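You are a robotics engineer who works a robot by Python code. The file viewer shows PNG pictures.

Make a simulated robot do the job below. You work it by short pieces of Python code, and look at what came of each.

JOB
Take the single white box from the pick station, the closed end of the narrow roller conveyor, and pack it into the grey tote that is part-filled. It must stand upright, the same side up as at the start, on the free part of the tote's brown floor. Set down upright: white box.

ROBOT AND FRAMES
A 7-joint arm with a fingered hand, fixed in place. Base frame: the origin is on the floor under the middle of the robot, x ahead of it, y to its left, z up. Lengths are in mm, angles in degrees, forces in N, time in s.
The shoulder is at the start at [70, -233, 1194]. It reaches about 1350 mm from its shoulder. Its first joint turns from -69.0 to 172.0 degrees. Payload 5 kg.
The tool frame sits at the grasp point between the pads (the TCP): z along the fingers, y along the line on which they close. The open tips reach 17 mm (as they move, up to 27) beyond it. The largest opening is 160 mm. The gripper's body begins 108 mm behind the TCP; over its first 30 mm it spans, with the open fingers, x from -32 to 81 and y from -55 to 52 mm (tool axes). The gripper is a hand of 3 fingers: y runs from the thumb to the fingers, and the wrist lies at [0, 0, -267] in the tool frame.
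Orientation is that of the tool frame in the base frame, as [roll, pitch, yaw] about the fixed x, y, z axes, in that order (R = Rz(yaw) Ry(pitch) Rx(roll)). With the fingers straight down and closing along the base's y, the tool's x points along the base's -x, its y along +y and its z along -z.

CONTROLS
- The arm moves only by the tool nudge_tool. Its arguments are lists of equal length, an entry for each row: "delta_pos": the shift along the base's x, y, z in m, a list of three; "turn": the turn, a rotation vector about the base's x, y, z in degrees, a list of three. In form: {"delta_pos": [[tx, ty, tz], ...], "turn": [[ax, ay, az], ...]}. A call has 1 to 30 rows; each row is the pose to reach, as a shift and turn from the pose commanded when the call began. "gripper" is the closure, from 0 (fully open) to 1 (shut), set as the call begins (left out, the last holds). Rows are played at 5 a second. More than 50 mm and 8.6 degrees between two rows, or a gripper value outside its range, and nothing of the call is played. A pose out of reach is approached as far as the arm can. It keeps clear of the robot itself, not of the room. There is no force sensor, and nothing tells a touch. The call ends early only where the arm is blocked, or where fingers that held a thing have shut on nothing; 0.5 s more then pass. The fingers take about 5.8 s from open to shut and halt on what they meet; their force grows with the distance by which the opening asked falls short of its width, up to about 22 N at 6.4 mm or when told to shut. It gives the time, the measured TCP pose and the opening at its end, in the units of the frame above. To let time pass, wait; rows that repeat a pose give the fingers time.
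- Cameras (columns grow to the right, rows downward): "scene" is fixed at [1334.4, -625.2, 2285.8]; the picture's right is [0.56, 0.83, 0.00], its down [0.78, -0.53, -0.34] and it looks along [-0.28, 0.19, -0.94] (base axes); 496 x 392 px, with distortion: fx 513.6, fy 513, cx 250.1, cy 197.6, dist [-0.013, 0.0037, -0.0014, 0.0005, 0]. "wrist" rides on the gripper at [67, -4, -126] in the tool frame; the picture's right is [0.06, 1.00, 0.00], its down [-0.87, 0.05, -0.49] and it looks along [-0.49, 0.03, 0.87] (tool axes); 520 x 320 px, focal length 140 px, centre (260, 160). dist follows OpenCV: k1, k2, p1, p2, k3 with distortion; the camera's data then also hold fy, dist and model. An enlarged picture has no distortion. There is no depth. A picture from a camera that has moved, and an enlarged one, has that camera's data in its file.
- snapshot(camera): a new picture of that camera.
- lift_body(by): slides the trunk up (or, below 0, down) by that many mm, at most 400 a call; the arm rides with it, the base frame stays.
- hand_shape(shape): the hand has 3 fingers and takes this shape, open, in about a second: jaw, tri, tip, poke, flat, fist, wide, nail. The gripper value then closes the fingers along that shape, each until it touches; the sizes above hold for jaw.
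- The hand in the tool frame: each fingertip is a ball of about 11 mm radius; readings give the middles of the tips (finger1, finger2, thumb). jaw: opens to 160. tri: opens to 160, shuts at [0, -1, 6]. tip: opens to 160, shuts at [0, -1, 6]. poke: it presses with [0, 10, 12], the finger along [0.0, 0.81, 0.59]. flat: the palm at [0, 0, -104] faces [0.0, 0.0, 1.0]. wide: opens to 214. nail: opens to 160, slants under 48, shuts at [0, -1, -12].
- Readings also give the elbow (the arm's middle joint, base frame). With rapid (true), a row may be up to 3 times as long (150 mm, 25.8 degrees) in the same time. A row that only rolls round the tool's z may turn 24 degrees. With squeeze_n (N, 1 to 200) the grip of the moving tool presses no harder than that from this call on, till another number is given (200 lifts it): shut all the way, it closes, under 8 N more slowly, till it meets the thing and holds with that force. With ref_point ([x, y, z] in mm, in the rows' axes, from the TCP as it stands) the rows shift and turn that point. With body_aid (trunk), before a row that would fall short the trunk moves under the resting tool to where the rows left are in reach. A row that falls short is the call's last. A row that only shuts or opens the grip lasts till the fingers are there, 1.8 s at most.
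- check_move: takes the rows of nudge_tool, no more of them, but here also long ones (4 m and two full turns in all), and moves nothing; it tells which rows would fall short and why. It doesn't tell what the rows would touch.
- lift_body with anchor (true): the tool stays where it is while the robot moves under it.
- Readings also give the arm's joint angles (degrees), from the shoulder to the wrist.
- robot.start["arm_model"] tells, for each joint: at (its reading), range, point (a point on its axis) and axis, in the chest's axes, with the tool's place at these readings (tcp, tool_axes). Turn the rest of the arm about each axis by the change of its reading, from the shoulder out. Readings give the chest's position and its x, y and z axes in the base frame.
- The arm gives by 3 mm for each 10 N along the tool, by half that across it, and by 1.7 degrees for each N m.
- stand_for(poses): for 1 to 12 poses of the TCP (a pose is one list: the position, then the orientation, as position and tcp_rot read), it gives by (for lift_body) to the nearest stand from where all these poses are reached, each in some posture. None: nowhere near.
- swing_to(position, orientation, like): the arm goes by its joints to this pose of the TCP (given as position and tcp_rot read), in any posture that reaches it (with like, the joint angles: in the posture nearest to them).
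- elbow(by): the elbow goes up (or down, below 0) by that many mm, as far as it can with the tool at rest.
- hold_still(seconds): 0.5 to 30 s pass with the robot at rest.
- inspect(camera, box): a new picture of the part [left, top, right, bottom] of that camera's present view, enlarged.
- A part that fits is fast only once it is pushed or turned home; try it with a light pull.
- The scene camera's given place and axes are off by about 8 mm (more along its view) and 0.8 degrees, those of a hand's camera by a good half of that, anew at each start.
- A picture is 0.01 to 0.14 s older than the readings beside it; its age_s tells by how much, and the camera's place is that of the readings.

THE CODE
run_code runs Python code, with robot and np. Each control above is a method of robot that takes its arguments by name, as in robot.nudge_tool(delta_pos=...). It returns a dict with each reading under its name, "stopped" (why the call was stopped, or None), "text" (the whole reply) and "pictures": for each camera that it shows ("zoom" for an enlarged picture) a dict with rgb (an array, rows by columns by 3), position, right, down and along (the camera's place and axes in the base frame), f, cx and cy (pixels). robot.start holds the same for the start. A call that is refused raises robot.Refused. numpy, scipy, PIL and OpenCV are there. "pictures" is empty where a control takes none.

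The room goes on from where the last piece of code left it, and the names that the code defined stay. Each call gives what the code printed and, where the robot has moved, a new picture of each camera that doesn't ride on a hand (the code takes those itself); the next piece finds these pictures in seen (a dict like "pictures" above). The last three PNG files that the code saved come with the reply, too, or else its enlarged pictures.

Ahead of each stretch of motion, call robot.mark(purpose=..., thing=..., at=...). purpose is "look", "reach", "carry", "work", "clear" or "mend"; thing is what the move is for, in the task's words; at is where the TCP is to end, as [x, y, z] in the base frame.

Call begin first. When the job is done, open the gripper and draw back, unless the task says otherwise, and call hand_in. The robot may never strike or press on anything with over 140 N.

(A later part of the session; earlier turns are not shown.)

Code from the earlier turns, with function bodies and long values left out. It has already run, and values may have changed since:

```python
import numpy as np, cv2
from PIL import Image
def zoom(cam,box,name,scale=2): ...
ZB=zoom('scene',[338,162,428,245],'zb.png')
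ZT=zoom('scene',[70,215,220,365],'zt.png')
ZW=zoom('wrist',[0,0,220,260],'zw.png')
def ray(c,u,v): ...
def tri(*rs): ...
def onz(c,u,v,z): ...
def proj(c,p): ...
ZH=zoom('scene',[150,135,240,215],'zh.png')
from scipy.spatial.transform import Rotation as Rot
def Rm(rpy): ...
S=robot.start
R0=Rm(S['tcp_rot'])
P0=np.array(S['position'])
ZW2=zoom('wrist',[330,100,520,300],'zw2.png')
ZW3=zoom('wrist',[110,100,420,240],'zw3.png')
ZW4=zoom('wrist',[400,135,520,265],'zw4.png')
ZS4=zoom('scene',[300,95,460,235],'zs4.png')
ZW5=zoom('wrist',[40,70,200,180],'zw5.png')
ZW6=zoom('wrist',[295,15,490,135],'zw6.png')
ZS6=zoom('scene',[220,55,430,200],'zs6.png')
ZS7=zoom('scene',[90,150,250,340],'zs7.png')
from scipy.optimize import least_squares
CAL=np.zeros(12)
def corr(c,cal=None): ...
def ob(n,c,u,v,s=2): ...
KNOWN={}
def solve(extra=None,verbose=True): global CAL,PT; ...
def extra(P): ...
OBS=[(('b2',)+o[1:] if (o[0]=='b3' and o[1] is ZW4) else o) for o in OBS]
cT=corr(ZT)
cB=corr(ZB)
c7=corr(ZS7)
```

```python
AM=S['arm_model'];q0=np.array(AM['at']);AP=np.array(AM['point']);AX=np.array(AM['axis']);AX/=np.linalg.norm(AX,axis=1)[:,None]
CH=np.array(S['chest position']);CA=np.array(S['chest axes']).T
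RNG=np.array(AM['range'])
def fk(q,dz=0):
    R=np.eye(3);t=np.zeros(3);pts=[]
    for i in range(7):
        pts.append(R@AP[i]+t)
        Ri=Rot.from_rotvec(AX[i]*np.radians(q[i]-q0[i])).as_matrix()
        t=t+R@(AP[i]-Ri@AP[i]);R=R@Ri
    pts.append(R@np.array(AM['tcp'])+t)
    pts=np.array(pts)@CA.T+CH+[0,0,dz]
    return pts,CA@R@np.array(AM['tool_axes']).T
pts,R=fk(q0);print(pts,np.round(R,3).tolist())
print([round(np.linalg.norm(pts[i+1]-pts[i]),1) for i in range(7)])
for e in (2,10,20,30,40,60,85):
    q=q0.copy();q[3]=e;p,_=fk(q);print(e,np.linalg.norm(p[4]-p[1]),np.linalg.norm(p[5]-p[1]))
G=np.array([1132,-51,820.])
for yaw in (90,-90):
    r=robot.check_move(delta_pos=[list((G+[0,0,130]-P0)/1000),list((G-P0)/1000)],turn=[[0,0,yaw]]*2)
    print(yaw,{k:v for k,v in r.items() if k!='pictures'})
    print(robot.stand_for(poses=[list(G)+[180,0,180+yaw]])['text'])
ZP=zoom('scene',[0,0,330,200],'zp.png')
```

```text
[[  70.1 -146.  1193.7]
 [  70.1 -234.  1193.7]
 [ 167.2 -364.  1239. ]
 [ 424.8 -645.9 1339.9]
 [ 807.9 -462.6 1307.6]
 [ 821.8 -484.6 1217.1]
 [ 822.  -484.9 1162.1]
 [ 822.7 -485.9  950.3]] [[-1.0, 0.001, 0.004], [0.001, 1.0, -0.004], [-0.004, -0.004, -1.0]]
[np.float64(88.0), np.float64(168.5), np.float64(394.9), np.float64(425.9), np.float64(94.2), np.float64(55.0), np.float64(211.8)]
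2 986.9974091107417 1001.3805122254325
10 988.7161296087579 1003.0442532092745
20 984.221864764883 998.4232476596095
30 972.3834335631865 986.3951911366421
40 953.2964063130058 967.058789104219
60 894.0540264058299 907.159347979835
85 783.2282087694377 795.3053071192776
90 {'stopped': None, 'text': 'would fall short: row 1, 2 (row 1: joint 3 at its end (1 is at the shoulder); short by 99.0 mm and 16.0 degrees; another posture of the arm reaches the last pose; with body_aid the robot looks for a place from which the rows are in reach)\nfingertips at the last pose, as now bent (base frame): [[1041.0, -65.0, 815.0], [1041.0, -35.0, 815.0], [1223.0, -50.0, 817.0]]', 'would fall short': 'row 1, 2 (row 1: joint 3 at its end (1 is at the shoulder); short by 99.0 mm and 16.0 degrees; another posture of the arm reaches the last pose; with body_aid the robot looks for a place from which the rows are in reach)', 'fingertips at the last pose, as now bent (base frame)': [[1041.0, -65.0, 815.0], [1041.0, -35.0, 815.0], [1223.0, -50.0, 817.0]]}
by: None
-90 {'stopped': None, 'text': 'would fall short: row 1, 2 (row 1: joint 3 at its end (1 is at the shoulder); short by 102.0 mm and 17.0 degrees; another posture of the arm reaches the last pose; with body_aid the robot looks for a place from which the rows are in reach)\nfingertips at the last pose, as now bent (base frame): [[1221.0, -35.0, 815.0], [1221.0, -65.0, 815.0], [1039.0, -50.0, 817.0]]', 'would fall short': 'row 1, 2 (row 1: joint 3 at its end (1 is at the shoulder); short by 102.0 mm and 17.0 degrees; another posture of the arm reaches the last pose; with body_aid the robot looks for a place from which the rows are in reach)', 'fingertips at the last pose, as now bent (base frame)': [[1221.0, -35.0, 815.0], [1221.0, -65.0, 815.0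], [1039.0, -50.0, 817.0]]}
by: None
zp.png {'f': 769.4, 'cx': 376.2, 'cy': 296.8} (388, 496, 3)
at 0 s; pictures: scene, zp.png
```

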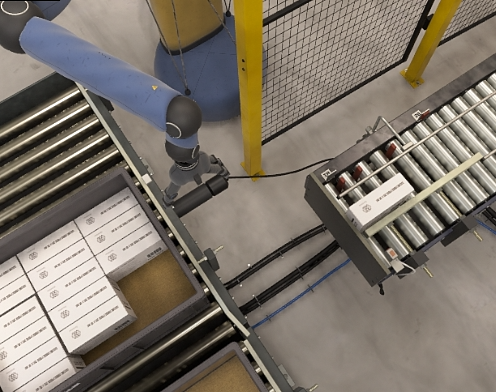

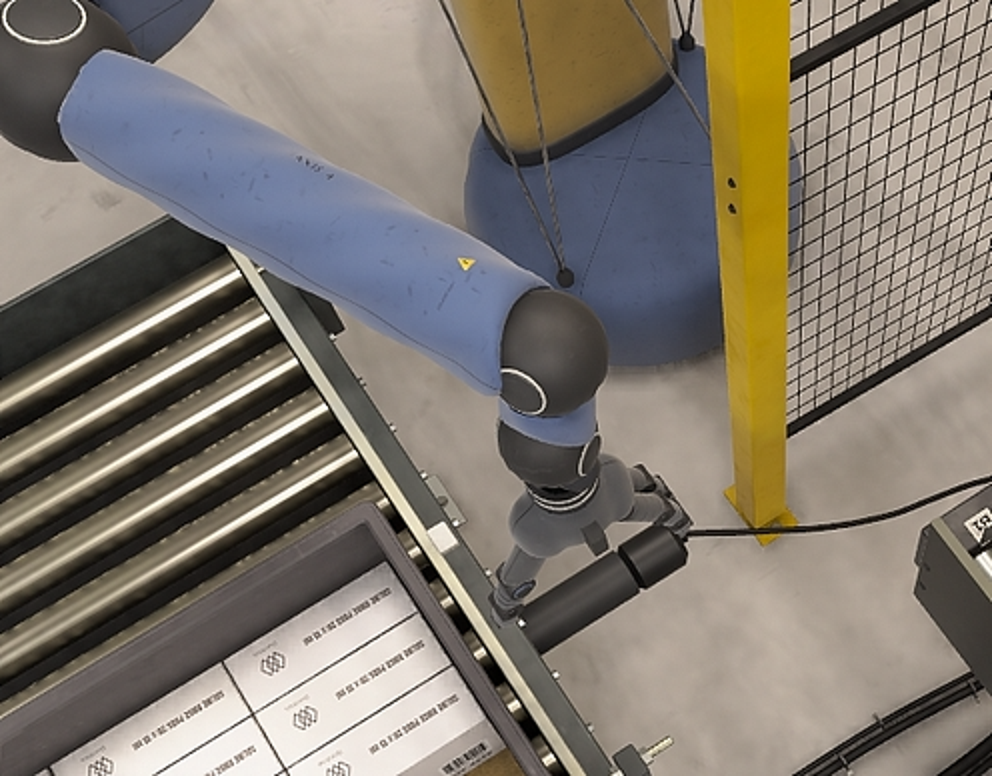

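```python
ZP['kind']='s';cP=corr(ZP);c6=corr(ZS6)
def onx(c,u,v,x):
    o,d=ray(c,u,v);return o+d*(x-o[0])/d[0]
def ony(c,u,v,y):
    o,d=ray(c,u,v);return o+d*(y-o[1])/d[1]
print('post foot',onz(c6,146,616,7),onz(c6,193,590,7),onz(c6,117,580,7), onz(corr(ZW6),132,192,7),onz(corr(ZW6),178,193,7))
print('post high',onx(cP,703,2,519),onx(cP,737,2,579),onx(cP,790,2,579),'bar',onx(cP,792,70,549))
OFF=P0-fk(q0)[0][-1]
def ik(p,R,q,dz=0,it=60,lam=0.02):
    q=q.copy()
    for _ in range(it):
        pts,Rc=fk(q,dz)
        e=np.r_[(p-OFF-pts[-1])/1000,0.3*Rot.from_matrix(R@Rc.T).as_rotvec()]
        if np.linalg.norm(e)<1e-4: break
        J=np.zeros((6,7))
        for i in range(7):
            qq=q.copy();qq[i]+=0.01;p2,R2=fk(qq,dz)
            J[:,i]=np.r_[(p2[-1]-pts[-1])/1000,0.3*Rot.from_matrix(R2@Rc.T).as_rotvec()]/np.radians(0.01)
        free=np.ones(7,bool)
        for k in range(3):
            Jf=J*free
            dq=np.degrees(Jf.T@np.linalg.solve(Jf@Jf.T+lam**2*np.eye(6),e))
            bad=((q+dq<RNG[:,0])&(q<=RNG[:,0]+1e-6))|((q+dq>RNG[:,1])&(q>=RNG[:,1]-1e-6))
            if not bad.any():break
            free&=~bad
        dq*=min(1,8/np.abs(dq).max())
        q=np.clip(q+dq,RNG[:,0],RNG[:,1])
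    return q,np.linalg.norm(e[:3])*1000,np.degrees(np.linalg.norm(e[3:])/0.3)
def postclear(pts):
    m=1e9
    for a,b in ((1,3),(3,4)):
        for t in np.linspace(0,1,40):
            p=pts[a]*(1-t)+pts[b]*t
            m=min(m,np.hypot(max(519-p[0],0,p[0]-579),max(-151-p[1],0)))
    return m
def Rg(th,ph=0,yaw=0):
    return (Rot.from_euler('z',yaw,degrees=True)*Rot.from_euler('x',th,degrees=True)*Rot.from_euler('y',-ph,degrees=True)).as_matrix()@np.array([[0,1,0],[1,0,0],[0,0,-1.]]).T
from scipy.spatial.transform import Slerp
def sim(q,pa,Ra,pb,Rb,dza=0,dzb=0,n=12):
    sl=Slerp([0,1],Rot.from_matrix([Ra,Rb]));mc=1e9;me=0
    for t in np.linspace(0,1,n+1)[1:]:
        dz=dza+(dzb-dza)*t
        q,ep,er=ik(pa+(pb-pa)*t,sl(t).as_matrix(),q,dz,it=25);mc=min(mc,postclear(fk(q,dz)[0]));me=max(me,ep)
    return q,mc,me
for th,ph in [(35,0),(45,0),(55,0),(35,5),(45,5),(45,10)]:
    R=Rg(th,ph);G=np.array([1132,-62,833.])
    q,mc,me=sim(q0,P0,R0,G+[0,0,140],R)
    q2,mc2,me2=sim(q,G,R,G+[-60,-150,165],R,-140,-140,5)
    Rp=Rg(th,ph,-90);T=np.array([943,-750,751.])
    q3,mc3,me3=sim(q2,G+[-60,-150,165],R,T+[0,0,245],Rp,-140,-140)
    q4,mc4,me4=sim(q3,T+[0,0,245],Rp,T,Rp,-140,-140,5)
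    print(th,ph,'z',np.round(R[:,2],2).tolist(),'\n pick',q,round(mc),round(me,1),'elbow',fk(q)[0][3],'\n lift',q2,round(mc2),round(me2,1),'\n over',q3,round(me3,1),'\n place',q4,round(me4,1),fk(q4,-140)[0][3:6].tolist())
```

```text
post foot [ 573.9 -149.6    7. ] [577.4 -94.6   7. ] [ 524.9 -151.9    7. ] [ 578.5 -137.8    7. ] [576.1 -85.1   7. ]
post high [ 519.  -148.1 1163.1] [ 579.  -150.2 1223. ] [ 579.   -96.  1186.2] bar [ 549.   -71.8 1045.9]
35 0 z [0.0, 0.57, -0.82] 
 pick [  95.2   -1.8 -140.6    7.6  -44.4   84.   140.5] 46 0.1 elbow [ 630.9 -192.9 1216.1] 
 lift [ 110.2    8.1 -147.    20.7  -69.5   91.5  114.9] 57 0.1 
 over [ 94.2  61.4 -60.5  59.9 -84.  -11.8 172. ] 10.6 
 place [ 57.3  61.8 -34.1  69.5 -72.1 -21.  169.8] 7.5 [[325.6296166892988, -719.1388707430935, 926.6798874991136], [730.3644602161468, -779.2663000515013, 1044.9016904661419], [785.7338389168217, -746.0007436864873, 976.3776325486649]]
45 0 z [0.0, 0.71, -0.71] 
 pick [  92.9    0.1 -132.     5.2  -43.9   85.7  138.2] 59 0.1 elbow [ 632.2 -207.4 1197. ] 
 lift [ 106.3    8.8 -145.9   14.7  -71.9  100.5  110.6] 67 0.0 
 over [ 70.8  60.8 -25.4  70.8 -84.  -25.5 172. ] 1.4 
 place [ 43.3  63.5 -22.   77.4 -61.1 -20.8 166.8] 0.0 [[275.7056349616573, -730.5147094394516, 886.3873064668671], [682.4275884619522, -778.5723218226154, 1003.3038630353024], [750.0988586215253, -746.002893612528, 946.4911086766256]]
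55 0 z [0.0, 0.82, -0.57] 
 pick [  90.4    1.8 -123.5    3.4  -41.3   87.7  138.1] 70 0.1 elbow [ 632.4 -220.  1176.7] 
 lift [ 103.1   10.  -141.9   11.   -72.1  106.6  109. ] 76 0.1 
 over [ 59.5  65.7 -20.7  80.3 -70.3 -21.2 172. ] 0.0 
 place [ 32.9  67.2 -19.6  83.4 -45.  -16.5 166. ] 0.0 [[224.37590348236765, -746.7230292081621, 880.1685579872665], [642.483358277095, -771.9005969588975, 957.3265809875095], [720.1922821182288, -746.000111817333, 910.8687942439512]]
35 5 z [0.09, 0.57, -0.82] 
 pick [  97.2    0.7 -124.8   12.5  -62.7   66.9  123.4] 61 0.1 elbow [ 630.2 -209.9 1243.3] 
 lift [ 109.7   12.1 -124.7   21.8  -83.9   68.7  104.9] 77 0.0 
 over [ 91.4  61.  -56.5  62.  -84.  -18.2 172. ] 17.3 
 place [ 52.5  58.4 -24.3  71.6 -75.  -32.  169.3] 13.7 [[334.64820783182427, -704.3914728786332, 893.907732778704], [730.5806215033394, -764.5680801365844, 1038.8852201745387], [786.319913592672, -722.7465777260765, 975.5451185651793]]
45 5 z [0.09, 0.7, -0.7] 
 pick [  94.4    1.7 -118.3    8.2  -63.    71.   120. ] 69 0.1 elbow [ 632.1 -217.9 1219.2] 
 lift [ 107.2   15.  -117.3   20.8  -84.    71.   103.7] 81 0.1 
 over [ 68.2  59.5 -21.9  73.1 -84.  -32.1 172. ] 6.4 
 place [ 38.9  58.2 -11.2  79.3 -64.4 -32.5 164. ] 0.6 [[288.3851888409731, -707.7323671926308, 842.2280320634839], [681.9829709240855, -764.2556057948553, 994.8323281748751], [750.8215924211313, -722.752459655975, 945.7757923994825]]
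45 10 z [0.17, 0.7, -0.7] 
 pick [ 92.3  12.8 -84.4  26.4 -70.4  35.3 115. ] 152 0.1 elbow [ 625.3 -322.1 1219.4] 
 lift [101.2  26.2 -81.   37.  -83.5  35.6 113. ] 183 0.0 
 over [ 65.6  57.8 -18.2  75.4 -84.  -39.3 172. ] 10.7 
 place [ 37.5  55.9  -8.4  81.5 -64.3 -40.5 163.6] 4.3 [[294.20484895384953, -695.9360348384691, 823.0881696037891], [683.6410833784753, -745.0067760304742, 988.4169622770123], [752.9739118278454, -699.6764392183359, 943.6295860528769]]
at 0 s; pictures: none, as the robot has not moved
```

```python
def ikfix(p,R,q,dz,j,val):
    idx=[i for i in range(7) if i!=j]
    def f(x):
        qq=np.insert(x,j,val);pts,Rc=fk(qq,dz)
        return np.r_[p-OFF-pts[-1],300*Rot.from_matrix(R@Rc.T).as_rotvec()]
    s=least_squares(f,q[idx],method='lm')
    return np.insert(s.x,j,val),np.linalg.norm(s.fun)
for th,ph in [(40,0),(45,0),(50,0),(40,4),(45,4),(50,4),(45,7)]:
    R=Rg(th,ph);G=np.array([1132,-68,833.])
    print('th',th,'ph',ph)
    q=np.array([100,10,-130,30,-15,70,165.])
    for v in (-10,-20,-30,-40,-50):
        q,e=ikfix(G,R,q,-150,4,v);pts=fk(q,-150)[0]
        print('  ',q,round(e,1),'clear',round(postclear(pts)),'elbow',pts[3])
```

```text
th 40 ph 0
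   [ 102.     9.8 -138.    32.   -10.    73.2  171.3] 0.0 clear 140 elbow [ 621.3 -305.1 1132.1]
   [ 101.4    9.1 -135.1   30.1  -20.    73.6  162.5] 0.0 clear 133 elbow [ 623.1 -296.3 1127.8]
   [ 100.3    7.5 -132.8   26.3  -30.    74.6  153.4] 0.0 clear 120 elbow [ 625.9 -280.5 1119.1]
   [  98.4    4.5 -132.1   19.   -40.    77.6  143.9] 0.0 clear 96 elbow [ 629.7 -250.4 1101.1]
   [  95.5    0.  -134.5    8.3  -50.    82.9  134.1] 4.6 clear 59 elbow [ 631.6 -207.7 1071.4]
th 45 ph 0
   [ 100.2   11.7 -133.2   31.9  -10.    73.3  170. ] 0.0 clear 152 elbow [ 621.3 -320.9 1117. ]
   [  99.7   10.9 -130.4   29.9  -20.    73.7  161.2] 0.0 clear 145 elbow [ 623.1 -311.8 1113.5]
   [  98.8    9.2 -128.    26.1  -30.    74.8  152.2] 0.0 clear 132 elbow [ 626.1 -295.1 1106.1]
   [  97.1    6.  -127.5   18.7  -40.    77.9  142.7] 0.0 clear 106 elbow [ 630.2 -263.  1090.4]
   [  94.6    1.4 -129.6    8.3  -50.    82.9  132.8] 4.8 clear 70 elbow [ 632.3 -219.3 1065.3]
th 50 ph 0
   [  98.2   13.3 -128.4   31.5  -10.    73.7  168.8] 0.0 clear 162 elbow [ 621.  -334.3 1100. ]
   [  97.8   12.4 -125.6   29.5  -20.    74.1  160. ] 0.0 clear 155 elbow [ 622.9 -324.6 1097.4]
   [  97.    10.6 -123.3   25.6  -30.    75.3  150.9] 0.0 clear 141 elbow [ 626.1 -306.9 1091.2]
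   [  95.5    7.1 -123.1   17.7  -40.    78.7  141.4] 0.0 clear 113 elbow [ 630.6 -271.8 1077.3]
   [  93.7    2.8 -124.8    8.3  -50.    83.1  131.6] 5.4 clear 80 elbow [ 632.7 -230.3 1058.2]
th 40 ph 4
   [ 104.6   12.7 -137.3   40.2  -10.    64.8  171.5] 0.0 clear 162 elbow [ 612.5 -332.7 1156.9]
   [ 103.8   12.6 -132.9   38.8  -20.    64.6  163. ] 0.0 clear 160 elbow [ 614.2 -329.8 1150.9]
   [ 102.7   12.  -128.6   36.3  -30.    64.4  154.3] 0.0 clear 153 elbow [ 617.1 -322.2 1142.6]
   [ 101.3   10.7 -124.6   32.3  -40.    64.2  145.2] 0.0 clear 142 elbow [ 620.9 -308.3 1132. ]
   [  99.7    8.3 -121.5   26.   -50.    64.8  135.6] 0.0 clear 123 elbow [ 625.7 -283.5 1118.5]
th 45 ph 4
   [ 102.6   14.8 -132.5   40.1  -10.    64.9  170.2] 0.0 clear 176 elbow [ 612.3 -350.9 1139.2]
   [ 101.8   14.6 -128.1   38.7  -20.    64.8  161.7] 0.0 clear 173 elbow [ 614.  -347.4 1133.6]
   [ 100.7   13.9 -123.7   36.1  -30.    64.5  153. ] 0.0 clear 166 elbow [ 616.8 -339.1 1126. ]
   [  99.5   12.5 -119.7   32.2  -40.    64.4  143.9] 0.0 clear 155 elbow [ 620.8 -324.2 1116.6]
   [  98.    10.  -116.7   25.8  -50.    65.1  134.3] 0.0 clear 134 elbow [ 625.8 -298.1 1105.2]
th 50 ph 4
   [ 100.4   16.7 -127.5   39.8  -10.    65.3  169. ] 0.0 clear 187 elbow [ 611.7 -366.7 1119.7]
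   [  99.6   16.4 -123.2   38.3  -20.    65.1  160.4] 0.0 clear 184 elbow [ 613.4 -362.5 1114.5]
   [  98.6   15.6 -118.9   35.8  -30.    64.9  151.7] 0.0 clear 177 elbow [ 616.4 -353.3 1107.7]
   [  97.5   14.  -115.    31.8  -40.    64.8  142.6] 0.0 clear 165 elbow [ 620.5 -337.4 1099.7]
   [  96.3   11.2 -112.1   25.3  -50.    65.7  133. ] 0.0 clear 143 elbow [ 625.8 -309.5 1090.5]
th 45 ph 7
   [ 104.    16.8 -132.    45.   -10.    59.2  170.3] 0.0 clear 190 elbow [ 605.7 -369.3 1151.3]
   [ 102.8   17.  -126.6   43.8  -20.    58.7  162. ] 0.0 clear 190 elbow [ 607.3 -369.2 1143. ]
   [ 101.4   16.7 -121.1   41.8  -30.    57.9  153.4] 0.0 clear 187 elbow [ 610.1 -365.1 1132.9]
   [  99.8   16.  -115.5   38.6  -40.    56.7  144.6] 0.0 clear 179 elbow [ 614.  -356.1 1121.5]
   [  98.2   14.5 -109.9   34.   -50.    55.2  135.4] 0.0 clear 167 elbow [ 618.8 -340.2 1109.5]
at 0 s; pictures: none, as the robot has not moved
```

```python
for th,ph in [(45,3)]:
  for yaw in (-90,):
    R=Rg(th,ph,yaw)
    for z,dz in [(751,-400),(751,-250),(751,-150),(751,-50),(996,-150),(996,0),(996,100)]:
        T=np.array([937,-750,z*1.]);print('z',z,'dz',dz)
        q=np.array([43.3,63.5,-22,77.4,-61.1,-20.8,166.8])
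        for v in (0,-20,-40,-60,-80,-100,-120,-140):
            q,e=ikfix(T,R,q,dz,2,v);pts=fk(q,dz)[0]
            ok=((q>=RNG[:,0])&(q<=RNG[:,1])).all()
            print('  ',q,round(e,1),'OK' if ok else '--','elbow',pts[3])
```

```text
z 751 dz -400
   [ 66.9  48.7   0.   68.9 -99.7 -47.8 171. ] 0.0 -- elbow [ 425.4 -656.2  682.9]
   [ 70.   58.6 -20.   72.2 -88.4 -32.3 174. ] 0.0 -- elbow [ 367.6 -706.5  722.9]
   [ 78.3  65.1 -40.   74.4 -80.2 -21.7 177.7] 0.0 -- elbow [ 328.8 -733.3  769.5]
   [ 89.8  68.8 -60.   75.9 -73.7 -14.2 181.3] 0.0 -- elbow [ 303.4 -745.9  811.8]
   [103.   70.5 -80.   77.2 -68.1  -8.5 184.7] 0.0 -- elbow [ 285.5 -750.9  850.2]
   [ 116.7   70.5 -100.    78.3  -62.5   -3.5  188.2] 0.0 -- elbow [ 271.7 -751.   887.9]
   [ 130.1   68.8 -120.    79.4  -56.2    1.3  192.3] 0.0 -- elbow [ 260.4 -746.1  929.3]
   [ 142.    65.1 -140.    80.8  -48.     6.4  197.9] 0.0 -- elbow [ 251.8 -733.2  979.6]
z 751 dz -250
   [ 47.9  52.6   0.   76.7 -82.6 -40.  164.9] 0.0 OK elbow [ 348.7 -679.9  742.9]
   [ 52.2  62.9 -20.   79.  -72.5 -27.  171.6] 0.0 OK elbow [ 302.5 -728.3  808.1]
   [ 61.9  69.3 -40.   80.5 -65.  -18.9 177. ] 0.0 -- elbow [ 278.4 -750.9  865.1]
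   [ 74.8  72.7 -60.   81.5 -59.3 -13.7 181.3] 0.0 -- elbow [ 265.9 -760.6  909.9]
   [ 89.1  74.2 -80.   82.3 -54.5  -9.8 184.9] 0.0 -- elbow [ 258.9 -764.2  947.4]
   [ 103.9   74.1 -100.    83.   -49.8   -6.5  188.4] 0.0 -- elbow [ 255.  -764.2  982.9]
   [ 118.4   72.6 -120.    83.7  -44.5   -3.3  192.3] 0.0 -- elbow [ 253.6 -760.4 1021.5]
   [ 131.3   69.1 -140.    84.6  -37.5    0.2  197.6] 0.0 -- elbow [ 256.3 -750.1 1069.2]
z 751 dz -150
   [ 37.6  52.9   0.   78.1 -71.3 -36.8 159.5] 0.0 OK elbow [ 306.7 -681.8  798.2]
   [ 42.2  63.4 -20.   80.  -62.1 -25.2 168.3] 0.0 OK elbow [ 272.9 -730.4  872.6]
   [ 52.1  69.8 -40.   81.2 -55.  -18.2 174.8] 0.0 -- elbow [ 259.  -752.6  933.3]
   [ 65.2  73.1 -60.   82.  -49.6 -13.7 179.7] 0.0 -- elbow [ 254.3 -761.9  979.2]
   [ 79.7  74.5 -80.   82.7 -45.  -10.5 183.7] 0.0 -- elbow [ 253.7 -765.4 1016.9]
   [  94.6   74.5 -100.    83.2  -40.5   -7.8  187.6] 0.0 -- elbow [ 255.8 -765.3 1052.2]
   [ 109.1   73.  -120.    83.8  -35.4   -5.2  191.9] 0.0 -- elbow [ 260.8 -761.5 1090. ]
   [ 122.2   69.5 -140.    84.4  -28.8   -2.4  197.5] 0.0 -- elbow [ 271.2 -751.5 1136.2]
z 751 dz -50
   [ 29.8  51.1   0.   76.8 -60.8 -34.6 152.5] 0.0 OK elbow [ 277.9 -671.4  856.7]
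   [ 34.3  61.7 -20.   78.3 -52.6 -24.1 163.3] 0.0 OK elbow [ 255.9 -722.2  934.1]
   [ 43.9  68.2 -40.   79.4 -45.7 -17.6 171.2] 0.0 OK elbow [ 251.1 -746.3  997. ]
   [ 56.5  71.7 -60.   80.1 -40.3 -13.5 177. ] 0.0 -- elbow [ 253.6 -756.8 1044.9]
   [ 70.6  73.1 -80.   80.7 -35.6 -10.6 181.9] 0.0 -- elbow [ 259.2 -760.8 1084.1]
   [  85.2   73.1 -100.    81.2  -31.    -8.2  186.5] 0.0 -- elbow [ 267.3 -760.7 1120.4]
   [  99.2   71.5 -120.    81.6  -25.8   -6.   191.6] 0.0 -- elbow [ 279.1 -756.4 1158.7]
   [ 111.8   67.8 -140.    82.1  -19.1   -3.9  198.1] 0.0 -- elbow [ 298.1 -745.1 1204. ]
z 996 dz -150
   [ 66.2  48.9   0.   69.3 -99.1 -47.5 170.8] 0.0 -- elbow [ 422.8 -657.4  929.2]
   [ 69.3  58.8 -20.   72.5 -87.9 -32.1 173.9] 0.0 -- elbow [ 365.2 -707.6  970.2]
   [ 77.7  65.3 -40.   74.7 -79.7 -21.6 177.8] 0.0 -- elbow [ 326.8 -734.2 1017.3]
   [ 89.3  69.  -60.   76.2 -73.3 -14.2 181.4] 0.0 -- elbow [ 301.9 -746.7 1059.8]
   [102.6  70.6 -80.   77.4 -67.7  -8.5 184.8] 0.0 -- elbow [ 284.3 -751.6 1098.2]
   [ 116.3   70.7 -100.    78.5  -62.1   -3.6  188.3] 0.0 -- elbow [ 270.9 -751.7 1135.8]
   [ 129.7   69.  -120.    79.7  -55.9    1.1  192.4] 0.0 -- elbow [ 259.9 -746.8 1177.1]
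   [ 141.7   65.3 -140.    81.   -47.7    6.2  197.9] 0.0 -- elbow [ 251.7 -734.1 1227.4]
z 996 dz 0
   [ 47.4  52.6   0.   76.8 -82.  -39.8 164.7] 0.0 OK elbow [ 346.3 -680.3  990.4]
   [ 51.6  63.  -20.   79.1 -72.  -26.9 171.5] 0.0 OK elbow [ 300.7 -728.7 1056.3]
   [ 61.4  69.4 -40.   80.6 -64.5 -18.9 177. ] 0.0 -- elbow [ 277.2 -751.2 1113.5]
   [ 74.3  72.8 -60.   81.6 -58.8 -13.7 181.2] 0.0 -- elbow [ 265.  -760.8 1158.4]
   [ 88.7  74.2 -80.   82.4 -54.   -9.9 184.8] 0.0 -- elbow [ 258.4 -764.4 1195.9]
   [ 103.5   74.2 -100.    83.1  -49.4   -6.6  188.3] 0.0 -- elbow [ 254.8 -764.3 1231.3]
   [ 117.9   72.7 -120.    83.8  -44.1   -3.4  192.3] 0.0 -- elbow [ 253.8 -760.6 1269.8]
   [ 130.9   69.2 -140.    84.6  -37.1    0.   197.6] 0.0 -- elbow [ 256.8 -750.4 1317.4]
z 996 dz 100
   [ 37.2  52.8   0.   78.1 -70.7 -36.7 159.2] 0.0 OK elbow [ 305.  -681.5 1046. ]
   [ 41.7  63.4 -20.   79.9 -61.6 -25.1 168.1] 0.0 OK elbow [ 271.7 -730.2 1120.8]
   [ 51.7  69.7 -40.   81.2 -54.5 -18.2 174.7] 0.0 -- elbow [ 258.4 -752.4 1181.6]
   [ 64.7  73.1 -60.   82.  -49.1 -13.7 179.6] 0.0 -- elbow [ 254.  -761.8 1227.6]
   [ 79.2  74.5 -80.   82.6 -44.5 -10.5 183.6] 0.0 -- elbow [ 253.8 -765.3 1265.4]
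   [  94.1   74.5 -100.    83.2  -40.    -7.8  187.5] 0.0 -- elbow [ 256.1 -765.2 1300.6]
   [ 108.6   73.  -120.    83.7  -35.    -5.2  191.8] 0.0 -- elbow [ 261.4 -761.4 1338.4]
   [ 121.7   69.4 -140.    84.4  -28.3   -2.5  197.5] 0.0 -- elbow [ 272.3 -751.3 1384.6]
at 0 s; pictures: none, as the robot has not moved
```

```python
def liney(c1,p1,c2,p2):
    (o1,d1),(o2,d2)=ray(corr(c1),*p1),ray(corr(c2),*p2)
    t=np.linalg.solve(np.array([[d1[0],-d2[0]],[d1[2],-d2[2]]]),[o2[0]-o1[0],o2[2]-o1[2]])
    return o1+t[0]*d1,o2+t[1]*d2
print('green top near edge',liney(ZS4,(800,484),ZW4,(850,527)))
print('green top far edge',liney(ZS4,(825,505),ZW4,(850,546)))
print('thin rail',liney(ZS4,(600,345),ZW4,(720,382)))
print('end plate', [ony(cB,147,482,y) for y in (-148,-152)])
TH,PH=45,3
Rpick=Rg(TH,PH,0.4);Rplace=Rg(TH,PH,-90)
G=np.array([1131.5,-65,833.]);Gup=G+[0,0,150]
qg,e=ikfix(Gup,Rpick,np.array([100,13,-122,34,-35,65,148.]),0,4,-35);print(qg,e)
for t in np.linspace(0,1,11):
    pts,Rc=fk(q0+(qg-q0)*t);print(round(t,1),pts[-1]+OFF,round(postclear(pts)),np.round(Rc[:,2],2).tolist())
def rv(R,Rb): return Rot.from_matrix(R@Rb.T).as_rotvec(degrees=True)
T=np.array([940,-750,751.])
path=[(Gup,Rpick),(Gup+[-60,-200,20],Rg(TH,PH,-20)),(Gup+[-130,-450,20],Rg(TH,PH,-55)),(T+[0,0,250],Rplace),(T,Rplace)]
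print(robot.check_move(delta_pos=[list((p-P0)/1000) for p,R in path],turn=[list(rv(R,R0)) for p,R in path])['text'])
def rpy(R): return list(Rot.from_matrix(R).as_euler('xyz',degrees=True))
print(rpy(Rpick),rpy(Rplace))
for p,R in path+[(G,Rpick)]: print(p,robot.stand_for(poses=[list(p)+rpy(R)])['text'])
```

```text
green top near edge (array([1176.4,  135.5,  805. ]), array([1176.4,  262.4,  805. ]))
green top far edge (array([1193.8,  137.4,  807.4]), array([1193.8,  274.2,  807.4]))
thin rail (array([1048.9,   99.8,  801.6]), array([1048.9,   74.4,  801.6]))
end plate [array([1101. , -148. ,  798.1]), array([1103. , -152. ,  810.6])]
[  99.7   11.8 -123.1   31.6  -35.    67.4  148.1] 4.673074842920929e-13
0.0 [ 827.  -489.8  943.5] 380 [0.0, -0.0, -1.0]
0.1 [ 870.6 -451.1  938.7] 377 [0.02, 0.09, -1.0]
0.2 [ 913.5 -411.3  936. ] 357 [0.04, 0.17, -0.98]
0.3 [ 954.6 -370.5  935.5] 336 [0.06, 0.26, -0.96]
0.4 [ 993.3 -328.8  937.1] 313 [0.08, 0.34, -0.94]
0.5 [1028.7 -286.1  940.9] 288 [0.09, 0.41, -0.91]
0.6 [1060.  -242.7  946.5] 262 [0.1, 0.48, -0.87]
0.7 [1086.5 -198.6  953.9] 236 [0.1, 0.55, -0.83]
0.8 [1107.5 -154.1  962.7] 208 [0.09, 0.61, -0.79]
0.9 [1122.6 -109.4  972.5] 179 [0.08, 0.66, -0.75]
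1.0 [1131.5  -65.   983. ] 150 [0.05, 0.71, -0.71]
would fall short: row 4 (row 4: joint 3 at its end (1 is at the shoulder); short by 187.0 mm and 249.0 degrees; another posture of the arm reaches the last pose; with body_aid the robot looks for a place from which the rows are in reach)
fingertips at the last pose, as now bent (base frame): [[951.0, -839.0, 762.0], [930.0, -839.0, 741.0], [946.0, -657.0, 746.0]]
[np.float64(177.0), np.float64(-45.00000000000001), np.float64(90.4)] [np.float64(177.0), np.float64(-45.00000000000001), np.float64(0.0)]
[1131.5  -65.   983. ] by: None
[1071.5 -265.  1003. ] by: 0.0
[1001.5 -515.  1003. ] by: 0.0
[ 940. -750. 1001.] by: 0.0
[ 940. -750.  751.] by: -100.0
[1131.5  -65.   833. ] by: None
at 0 s; pictures: scene
```

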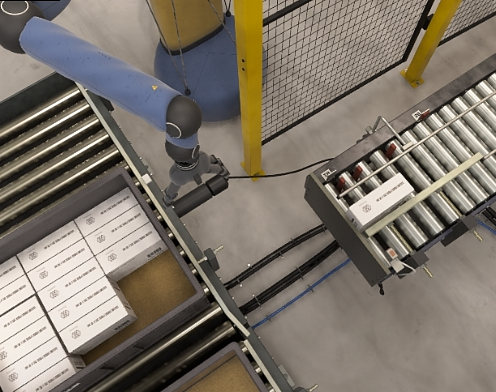

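```python
qo,e=ikfix(T+[0,0,250],Rplace,np.array([49,58,-10,78,-77,-33,168.]),0,2,-12);print(qo,e)
Bup=Rpick.T@np.array([0,0,1.]);Bl=Rpick.T@np.array([0,1,0.])
for t in np.linspace(0,1,11):
    pts,Rc=fk(qg+(qo-qg)*t);l=Rc@Bl;print(round(t,1),pts[-1]+OFF,round(postclear(pts)),'tilt',round(np.degrees(np.arccos(min(1,(Rc@Bup)[2])))),'yaw',round(np.degrees(np.arctan2(l[1],l[0]))))
def chk(path,P=None,R=None):
    P=P0 if P is None else P;R=R0 if R is None else R
    return robot.check_move(delta_pos=[list((p-P)/1000) for p,_ in path],turn=[list(rv(r,R)) for _,r in path])['text'].split('\n')[0]
To=T+[0,0,250]
for name,yf in [('lin',lambda s:s),('early',lambda s:min(1,1.6*s)),('late',lambda s:s**2),('vlate',lambda s:s**4)]:
  for bulge in (0,-80):
    path=[(Gup,Rpick)]+[(Gup+(To-Gup)*s+[bulge*np.sin(np.pi*s),0,0],Rg(TH,PH,-90*yf(s))) for s in np.linspace(0,1,11)[1:]]+[(T,Rplace)]
    print(name,bulge,chk(path))
print('direct',chk([(To,Rplace),(T,Rplace)]))
```

```text
[ 50.   58.9 -12.   77.7 -76.2 -31.8 168.7] 8.700954117746154e-13
0.0 [1131.5  -65.   983. ] 150 tilt 0 yaw 90
0.1 [1131.   -72.5  929.5] 182 tilt 6 yaw 81
0.2 [1128.3  -89.8  891.9] 214 tilt 11 yaw 72
0.3 [1124.9 -120.6  868.6] 247 tilt 15 yaw 64
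0.4 [1120.7 -167.5  857.5] 279 tilt 17 yaw 55
0.5 [1114.  -231.9  856.6] 312 tilt 18 yaw 47
0.6 [1102.2 -313.5  864.6] 343 tilt 18 yaw 38
0.7 [1081.9 -410.4  881.4] 372 tilt 16 yaw 29
0.8 [1049.7 -519.1  908.3] 398 tilt 12 yaw 20
0.9 [1003.  -634.5  947.3] 419 tilt 7 yaw 10
1.0 [ 940. -750. 1001.] 436 tilt 0 yaw 0
lin 0 would fall short: row 11 (row 11: joint 3 at its end (1 is at the shoulder); short by 50.0 mm and 241.0 degrees; another posture of the arm reaches the last pose; with body_aid the robot looks for a place from which the rows are in reach)
lin -80 would fall short: row 11 (row 11: joint 3 at its end (1 is at the shoulder); short by 48.0 mm and 237.0 degrees; another posture of the arm reaches the last pose; with body_aid the robot looks for a place from which the rows are in reach)
early 0 would fall short: row 7 (row 7: joint 5, 7 at its end (1 is at the shoulder); short by 48.0 mm and 11.0 degrees; another posture of the arm reaches the last pose; with body_aid the robot looks for a place from which the rows are in reach)
early -80 would fall short: row 6, 7, 8 (row 6: joint 5, 7 at its end (1 is at the shoulder); short by 48.0 mm and 11.0 degrees; another posture of the arm reaches the last pose; with body_aid the robot looks for a place from which the rows are in reach)
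late 0 would fall short: row 11 (row 11: joint 3 at its end (1 is at the shoulder); short by 53.0 mm and 252.0 degrees; another posture of the arm reaches the last pose; with body_aid the robot looks for a place from which the rows are in reach)
late -80 would fall short: row 11 (row 11: joint 3 at its end (1 is at the shoulder); short by 50.0 mm and 248.0 degrees; another posture of the arm reaches the last pose; with body_aid the robot looks for a place from which the rows are in reach)
vlate 0 would fall short: row 11 (row 11: joint 3 at its end (1 is at the shoulder); short by 58.0 mm and 264.0 degrees; another posture of the arm reaches the last pose; with body_aid the robot looks for a place from which the rows are in reach)
vlate -80 would fall short: row 11 (row 11: joint 3 at its end (1 is at the shoulder); short by 57.0 mm and 261.0 degrees; another posture of the arm reaches the last pose; with body_aid the robot looks for a place from which the rows are in reach)
direct every row is in reach
at 0 s; pictures: scene
```

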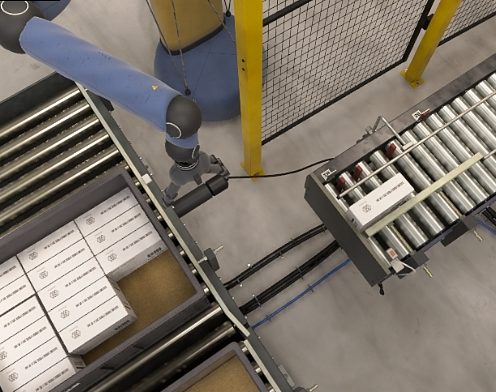

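```python
def rvs(Rs,Rb):
    out=[];prev=np.zeros(3)
    for r in Rs:
        v=rv(r,Rb);n=np.linalg.norm(v)
        if n>1e-6:
            v2=v*(n-360)/n
            if np.linalg.norm(v2-prev)<np.linalg.norm(v-prev): v=v2
        out.append([float(x) for x in v]);prev=v
    return out
def chk(path,P=None,R=None):
    P=P0 if P is None else P;R=R0 if R is None else R
    return robot.check_move(delta_pos=[list((p-P)/1000) for p,_ in path],turn=rvs([r for _,r in path],R))['text'].split('\n')[0]
for th,ph in [(45,3),(40,4),(35,5)]:
 for name,yf in [('lin',lambda s:s),('early',lambda s:min(1,1.2*s)),('late',lambda s:s**2)]:
    path=[(Gup,Rg(th,ph))]+[(Gup+(To-Gup)*s,Rg(th,ph,-90*yf(s))) for s in np.linspace(0,1,11)[1:]]+[(T,Rg(th,ph,-90))]
    print(th,ph,name,chk(path))
```

```text
45 3 lin every row is in reach
45 3 early every row is in reach
45 3 late every row is in reach
40 4 lin would fall short: row 2, 3, 4, 5, 6, 7, 8, 9, 10, 11, 12 (row 2: joint 4, 5 at its end (1 is at the shoulder); short by 5.0 mm and 1.0 degrees; another posture of the arm reaches the last pose; with body_aid the robot looks for a place from which the rows are in reach)
40 4 early would fall short: row 2, 3, 4, 5, 6, 7, 8, 9, 10, 11, 12 (row 2: joint 4, 5 at its end (1 is at the shoulder); short by 13.0 mm and 2.0 degrees; another posture of the arm reaches the last pose; with body_aid the robot looks for a place from which the rows are in reach)
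40 4 late every row is in reach
35 5 lin every row is in reach
35 5 early would fall short: row 8, 9, 10, 11 (row 8: joint 5, 7 at its end (1 is at the shoulder); short by 28.0 mm and 5.0 degrees; another posture of the arm reaches the last pose; with body_aid the robot looks for a place from which the rows are in reach)
35 5 late every row is in reach
at 0 s; pictures: scene
```

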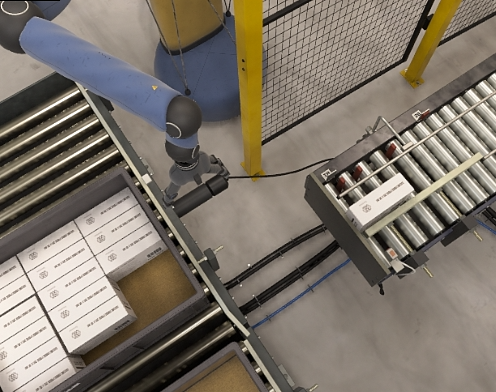

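```python
TH,PH=40,4
Rpick=Rg(TH,PH,0.4)
G=np.array([1131.2,-66,841.7]);Pre=G+[0,-40,150]
qg,e=ikfix(Pre,Rpick,np.array([100,13,-122,34,-35,65,148.]),0,4,-32);print(qg,e)
cl=[(postclear(fk(q0+(qg-q0)*t)[0]),(fk(q0+(qg-q0)*t)[0][-1]+OFF)[2]) for t in np.linspace(0,1,21)];print(np.min(cl,axis=0))
assert e<0.1 and np.min(cl,axis=0)[0]>140 and np.min(cl,axis=0)[1]>925
robot.mark(purpose='reach',thing='white box',at=[float(x) for x in G])
r=robot.swing_to(position=[float(x) for x in Pre],orientation=[float(x) for x in rpy(Rpick)],like=[float(x) for x in qg])
print(r['text'])
def pc(r): return round(postclear(fk(np.array(r['joint angles']),r['chest position'][2]-CH[2])[0]))
print('post',pc(r))
R1=r
def snap(name):
    z=dict(robot.snapshot(camera='wrist')['pictures']['wrist']);z['scale']=2;z['kind']='w'
    Image.fromarray(z['rgb']).resize((1040,640),Image.BICUBIC).save(name);return z
W1=snap('w1.png')
W1z=zoom('wrist',[180,70,340,230],'w1z.png');W1z['kind']='w'
S1=zoom('scene',[300,130,440,260],'s1.png');S1['kind']='s'
```

```text
[ 103.    13.4 -129.3   35.1  -32.    66.9  150.9] 2.254586213830685e-13
[164.5 933.3]
clock: 3.7
position: [1134.4, -107.5, 990.7]
tcp_rot: [176.0, -39.9, 90.5]
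grip_width: 159.9
shape: jaw
fingertips: [[14.4, 89.7, 5.9], [-14.5, 89.4, 5.8], [-0.5, -91.9, 5.3]]
joint angles: [102.5, 12.9, -127.7, 33.2, -36.8, 66.8, 146.1]
elbow: [616.8, -328.8, 1294.4]
trunk travel left (down, up): [-584.0, 356.0]
chest position: [6.7, -4.1, 1194.2]
chest axes: [[1.0, 0.0, -0.0062], [0.0, 1.0, 0.0029], [0.0062, -0.0029, 1.0]]
post 160
w1z.png {'f': 280.1, 'cx': 260.0, 'cy': 180.0} (320, 520, 3)
s1.png {'f': 1528.5, 'cx': -109.3, 'cy': 201.2} (388, 496, 3)
at 4 s; pictures: scene, w1.png, w1z.png, s1.png
```

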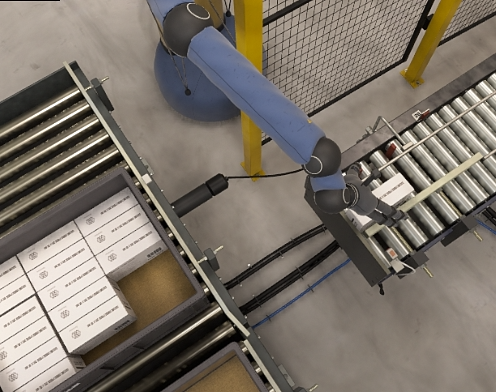

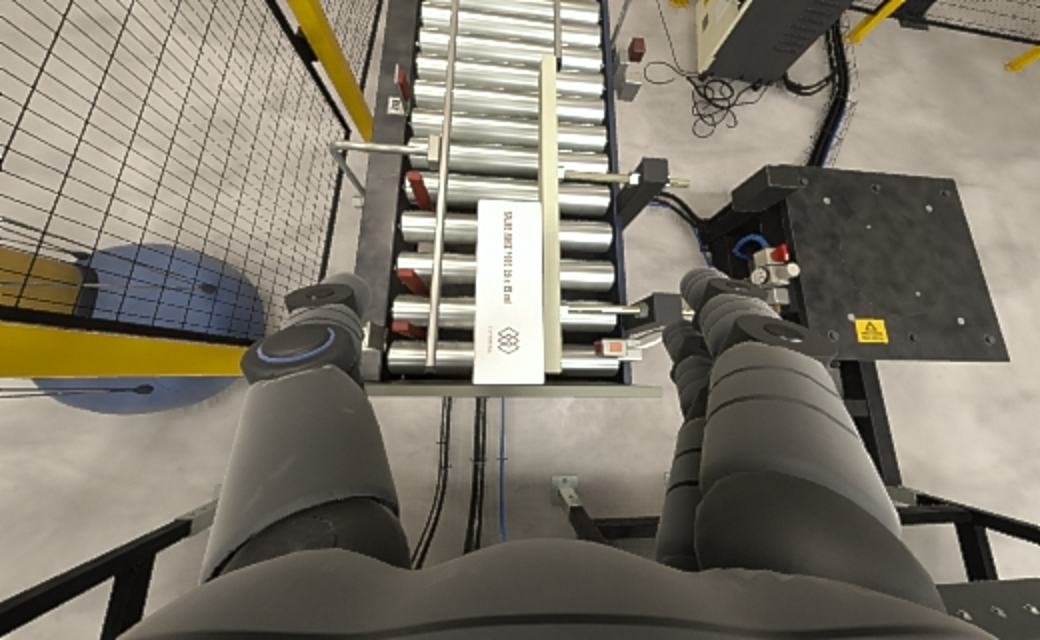

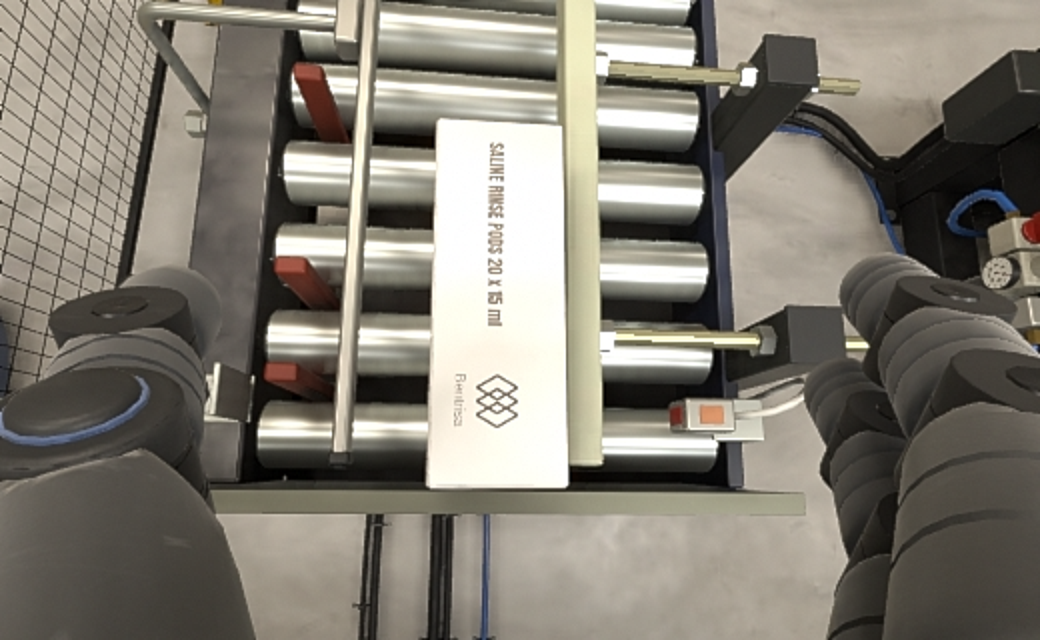

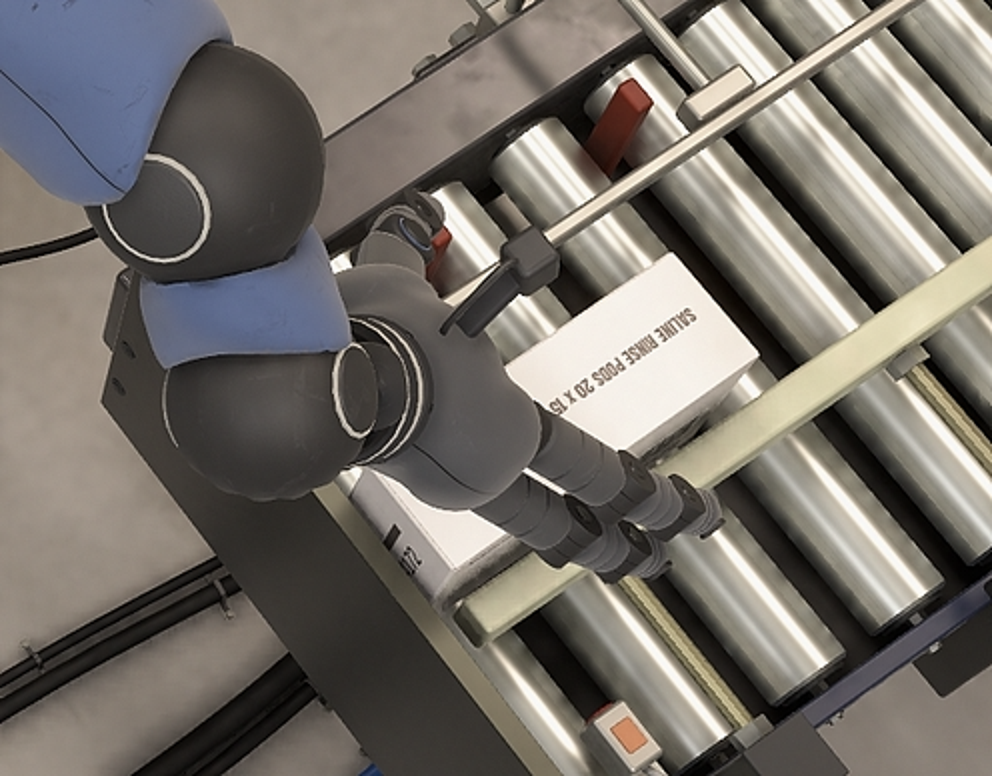

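```python
for n,u,v in [('b1',426,487),('b2',438,119),('b3',563,126),('b4',569,487),('peg3',309,72),('peg2',291,265)]:
    print(n,proj(corr(W1z),PT[n])-[u,v]);ob(n,W1z,u,v)
ob('lg',ZB,344,434);ob('lg',W1z,497,401)
ob('peg1',ZS4,286,469);ob('peg1',W1z,280,372)
ob('gr',ZB,361,697,3);ob('gr',W1z,602,464,3)
Ra=Rm(R1['tcp_rot']);Pa=np.array(R1['position'])
for n,t in zip(('f1b','f2b','thb'),S['fingertips']): KNOWN[n]=Pa+Ra@np.array(t)
ob('f1b',S1,699,513,5);ob('f2b',S1,646,557,5);ob('thb',S1,419,215,5)
solve(extra)
```

```text
b1 [-1.1 -0.3]
b2 [-2.5 -1. ]
b3 [-3.4 -0.9]
b4 [-6.3 -0.5]
peg3 [-5.2 -0.5]
peg2 [-4.2  0.1]
cost 7.695613473907093 cal [-0.64, 0.1, 6.32, -0.65, -0.88, 0.25, -2.56, 0.91, 0.86, -0.01, 0.2, 0.23]
A [ 847.1 -842.1  773.6] [1.3 1.9 2.2]
B [ 916.4 -843.7  773.4] [1.3 1.7 2.2]
B2 [952.9 285.4 725.1] [2.3 3.5 3.1]
C [ 984.8 -845.6  773.8] [1.4 1.7 2.2]
D [ 778.2 -841.6  773.5] [1.3 2.  2.2]
E [ 709.3 -841.3  773.4] [1.6 2.1 2.3]
F [  985.  -1037.6   773.8] [1.7 2.2 2.3]
b1 [1101.1 -148.5  854.2] [0.9 1.1 1.7]
b2 [1099.7   43.3  854.3] [1.1 1.5 1.6]
b3 [1166.7   43.9  854.3] [1.1 1.5 1.7]
b4 [1167.4 -148.3  854.3] [1.  1.1 1.7]
bolt2 [637.7 825.4  13. ] [4.6 7.6 7.2]
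gr [1197.6 -137.4  800.2] [1.1 1.6 4.7]
l2 [ 742.5 -800.7  773.7] [1.5 1.9 2.3]
l3 [ 812.  -800.4  773.8] [1.2 1.8 2.3]
l4 [ 880.4 -997.5  773.6] [1.7 2.3 2.3]
l5 [ 949.9 -996.7  773.6] [1.5 2.2 2.2]
lg [1133.2 -107.   854.4] [0.9 1.6 4.3]
p1a [ 607.  -154.9    7.2] [3.1 3.  3.9]
p1b [606.5 -86.8   7.6] [3.2 3.2 3.9]
p1c [ 494.5 -155.8    6.9] [3.3 3.1 3.9]
p2a [649.4 793.2   6.8] [4.1 5.4 3.5]
p2b [649.2 860.1   6.5] [4.2 5.7 3.5]
p2c [537.9 792.3   5.9] [4.3 5.7 3.7]
peg1 [1005.   -83.7  779.1] [2.3 2.4 7.6]
peg2 [1006.2  -16.2  781.2] [1.2 1.7 2.2]
peg3 [1006.5  120.   781. ] [1.5 2.2 2.3]
at 4 s; pictures: none, as the robot has not moved
```

```python
G=np.array([1132.6,-66,841.7])
robot.mark(purpose='reach',thing='white box',at=[float(x) for x in G])
r=robot.lift_body(by=-105);print(r['text']);print('post',pc(r));R2=r
W2=snap('w2.png')
W2z=zoom('wrist',[160,50,360,240],'w2z.png');W2z['kind']='w'
for n in 'b1 b2 b3 b4 lg gr peg1 peg2 peg3'.split(): print(n,proj(corr(W2z),PT[n]))
```

```text
clock: 5.6
position: [1133.2, -106.6, 886.4]
tcp_rot: [175.9, -40.0, 90.6]
grip_width: 159.9
shape: jaw
fingertips: [[14.4, 89.7, 5.9], [-14.5, 89.4, 5.8], [-0.5, -91.9, 5.3]]
joint angles: [102.5, 13.1, -127.9, 33.5, -35.9, 66.7, 146.8]
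elbow: [617.0, -331.7, 1190.5]
trunk travel left (down, up): [-479.0, 461.0]
chest position: [6.3, -3.1, 1090.3]
chest axes: [[1.0, 0.0, -0.006], [0.0, 1.0, 0.0029], [0.006, -0.0029, 1.0]]
post 161
w2z.png {'f': 235.9, 'cx': 260.0, 'cy': 185.3} (320, 520, 3)
b1 [423.4 493.7]
b2 [441.   22.2]
b3 [597.7  35.9]
b4 [611.2 493.4]
lg [517.2 377.6]
gr [639.8 462. ]
peg1 [252.5 350.9]
peg2 [267.4 225.6]
peg3 [292.9   9.1]
at 6 s; pictures: scene, w2.png, w2z.png
```

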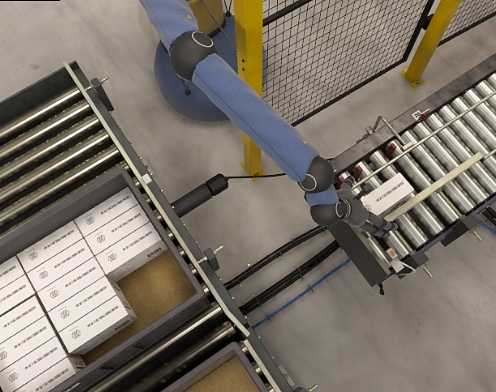

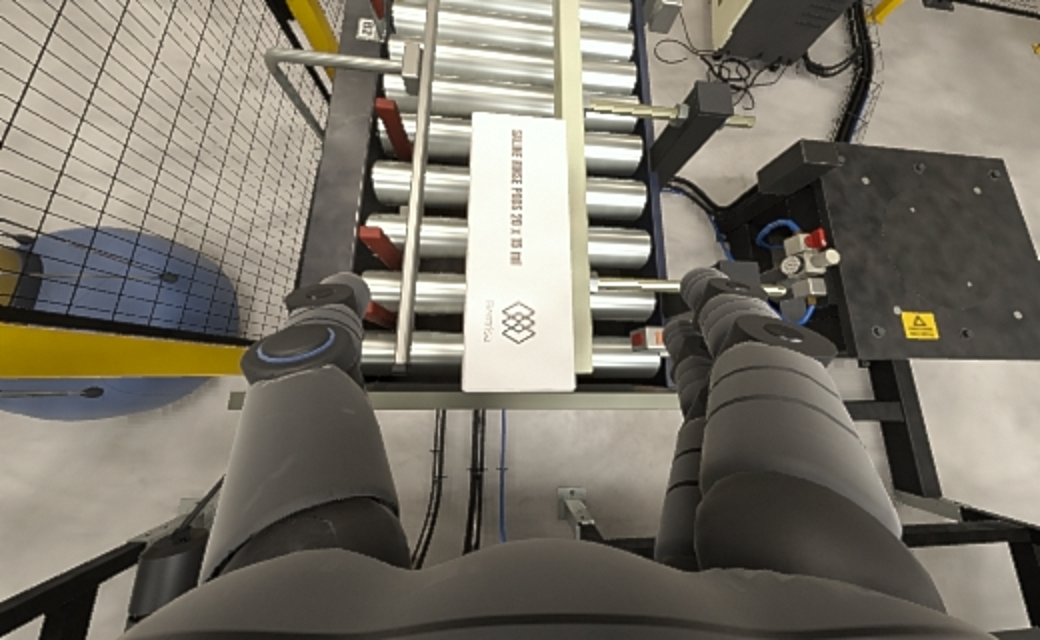

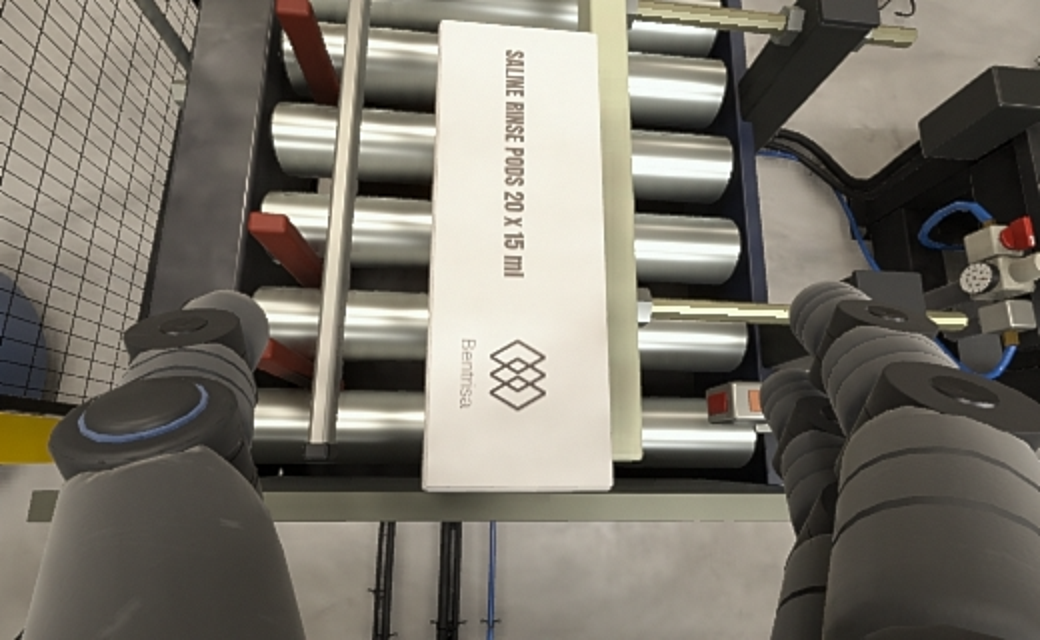

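```python
for n,u,v in [('b1',422,491),('b2',440,21),('b3',597,34),('b4',612,491),('lg',517,375),('gr',641,460),('peg2',267,223)]: ob(n,W2z,u,v)
solve(extra,False);print([PT[n] for n in 'b1 b2 b3 b4 gr'.split()])
def ease(n): 
    t=np.arange(1,n+1)/n;return t*t*(3-2*t)
d=G-np.array(R2['position']);print(d)
rows=[list(d*s/1000) for s in ease(7)]
c=robot.check_move(delta_pos=rows,turn=[[0,0,0]]*7);print(c['text'])
assert c['text'].startswith('every')
r=robot.nudge_tool(delta_pos=rows,turn=[[0,0,0]]*7,gripper=0.37);print(r['text']);print('post',pc(r));R3=r
W3=snap('w3.png')
W3z=zoom('wrist',[170,90,350,220],'w3z.png');W3z['kind']='w'
S3=zoom('scene',[330,155,430,250],'s3.png');S3['kind']='s'
```

```text
[array([1101. , -148.3,  854.5]), array([1099.6,   43.4,  854.5]), array([1166.7,   44. ,  854.6]), array([1167.6, -148.2,  854.7]), array([1197.8, -137.2,  801.1])]
[ -0.6  40.6 -44.7]
every row is in reach
fingertips at the last pose, as now bent (base frame): [[1221.0, -53.0, 852.0], [1221.0, -76.0, 833.0], [1039.0, -59.0, 833.0]]
clock: 7.5
position: [1132.3, -65.7, 841.4]
tcp_rot: [175.9, -40.0, 90.6]
grip_width: 100.5
shape: jaw
fingertips: [[15.3, 60.2, 6.0], [-15.3, 61.2, 5.8], [0.8, -62.9, 4.4]]
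joint angles: [99.2, 11.1, -123.7, 32.7, -39.5, 62.4, 143.6]
elbow: [622.9, -310.3, 1157.5]
joints allow a turn about the tool's z of: [40.0, -360.0]
trunk travel left (down, up): [-479.0, 461.0]
chest position: [7.2, -3.6, 1087.2]
chest axes: [[1.0, 0.0001, -0.0063], [-0.0001, 1.0, 0.0028], [0.0063, -0.0028, 1.0]]
post 145
w3z.png {'f': 344.8, 'cx': 260.0, 'cy': 172.3} (320, 520, 3)
s3.png {'f': 2091.4, 'cx': -281.6, 'cy': 173.5} (388, 496, 3)
at 8 s; pictures: scene, w3.png, w3z.png, s3.png
```

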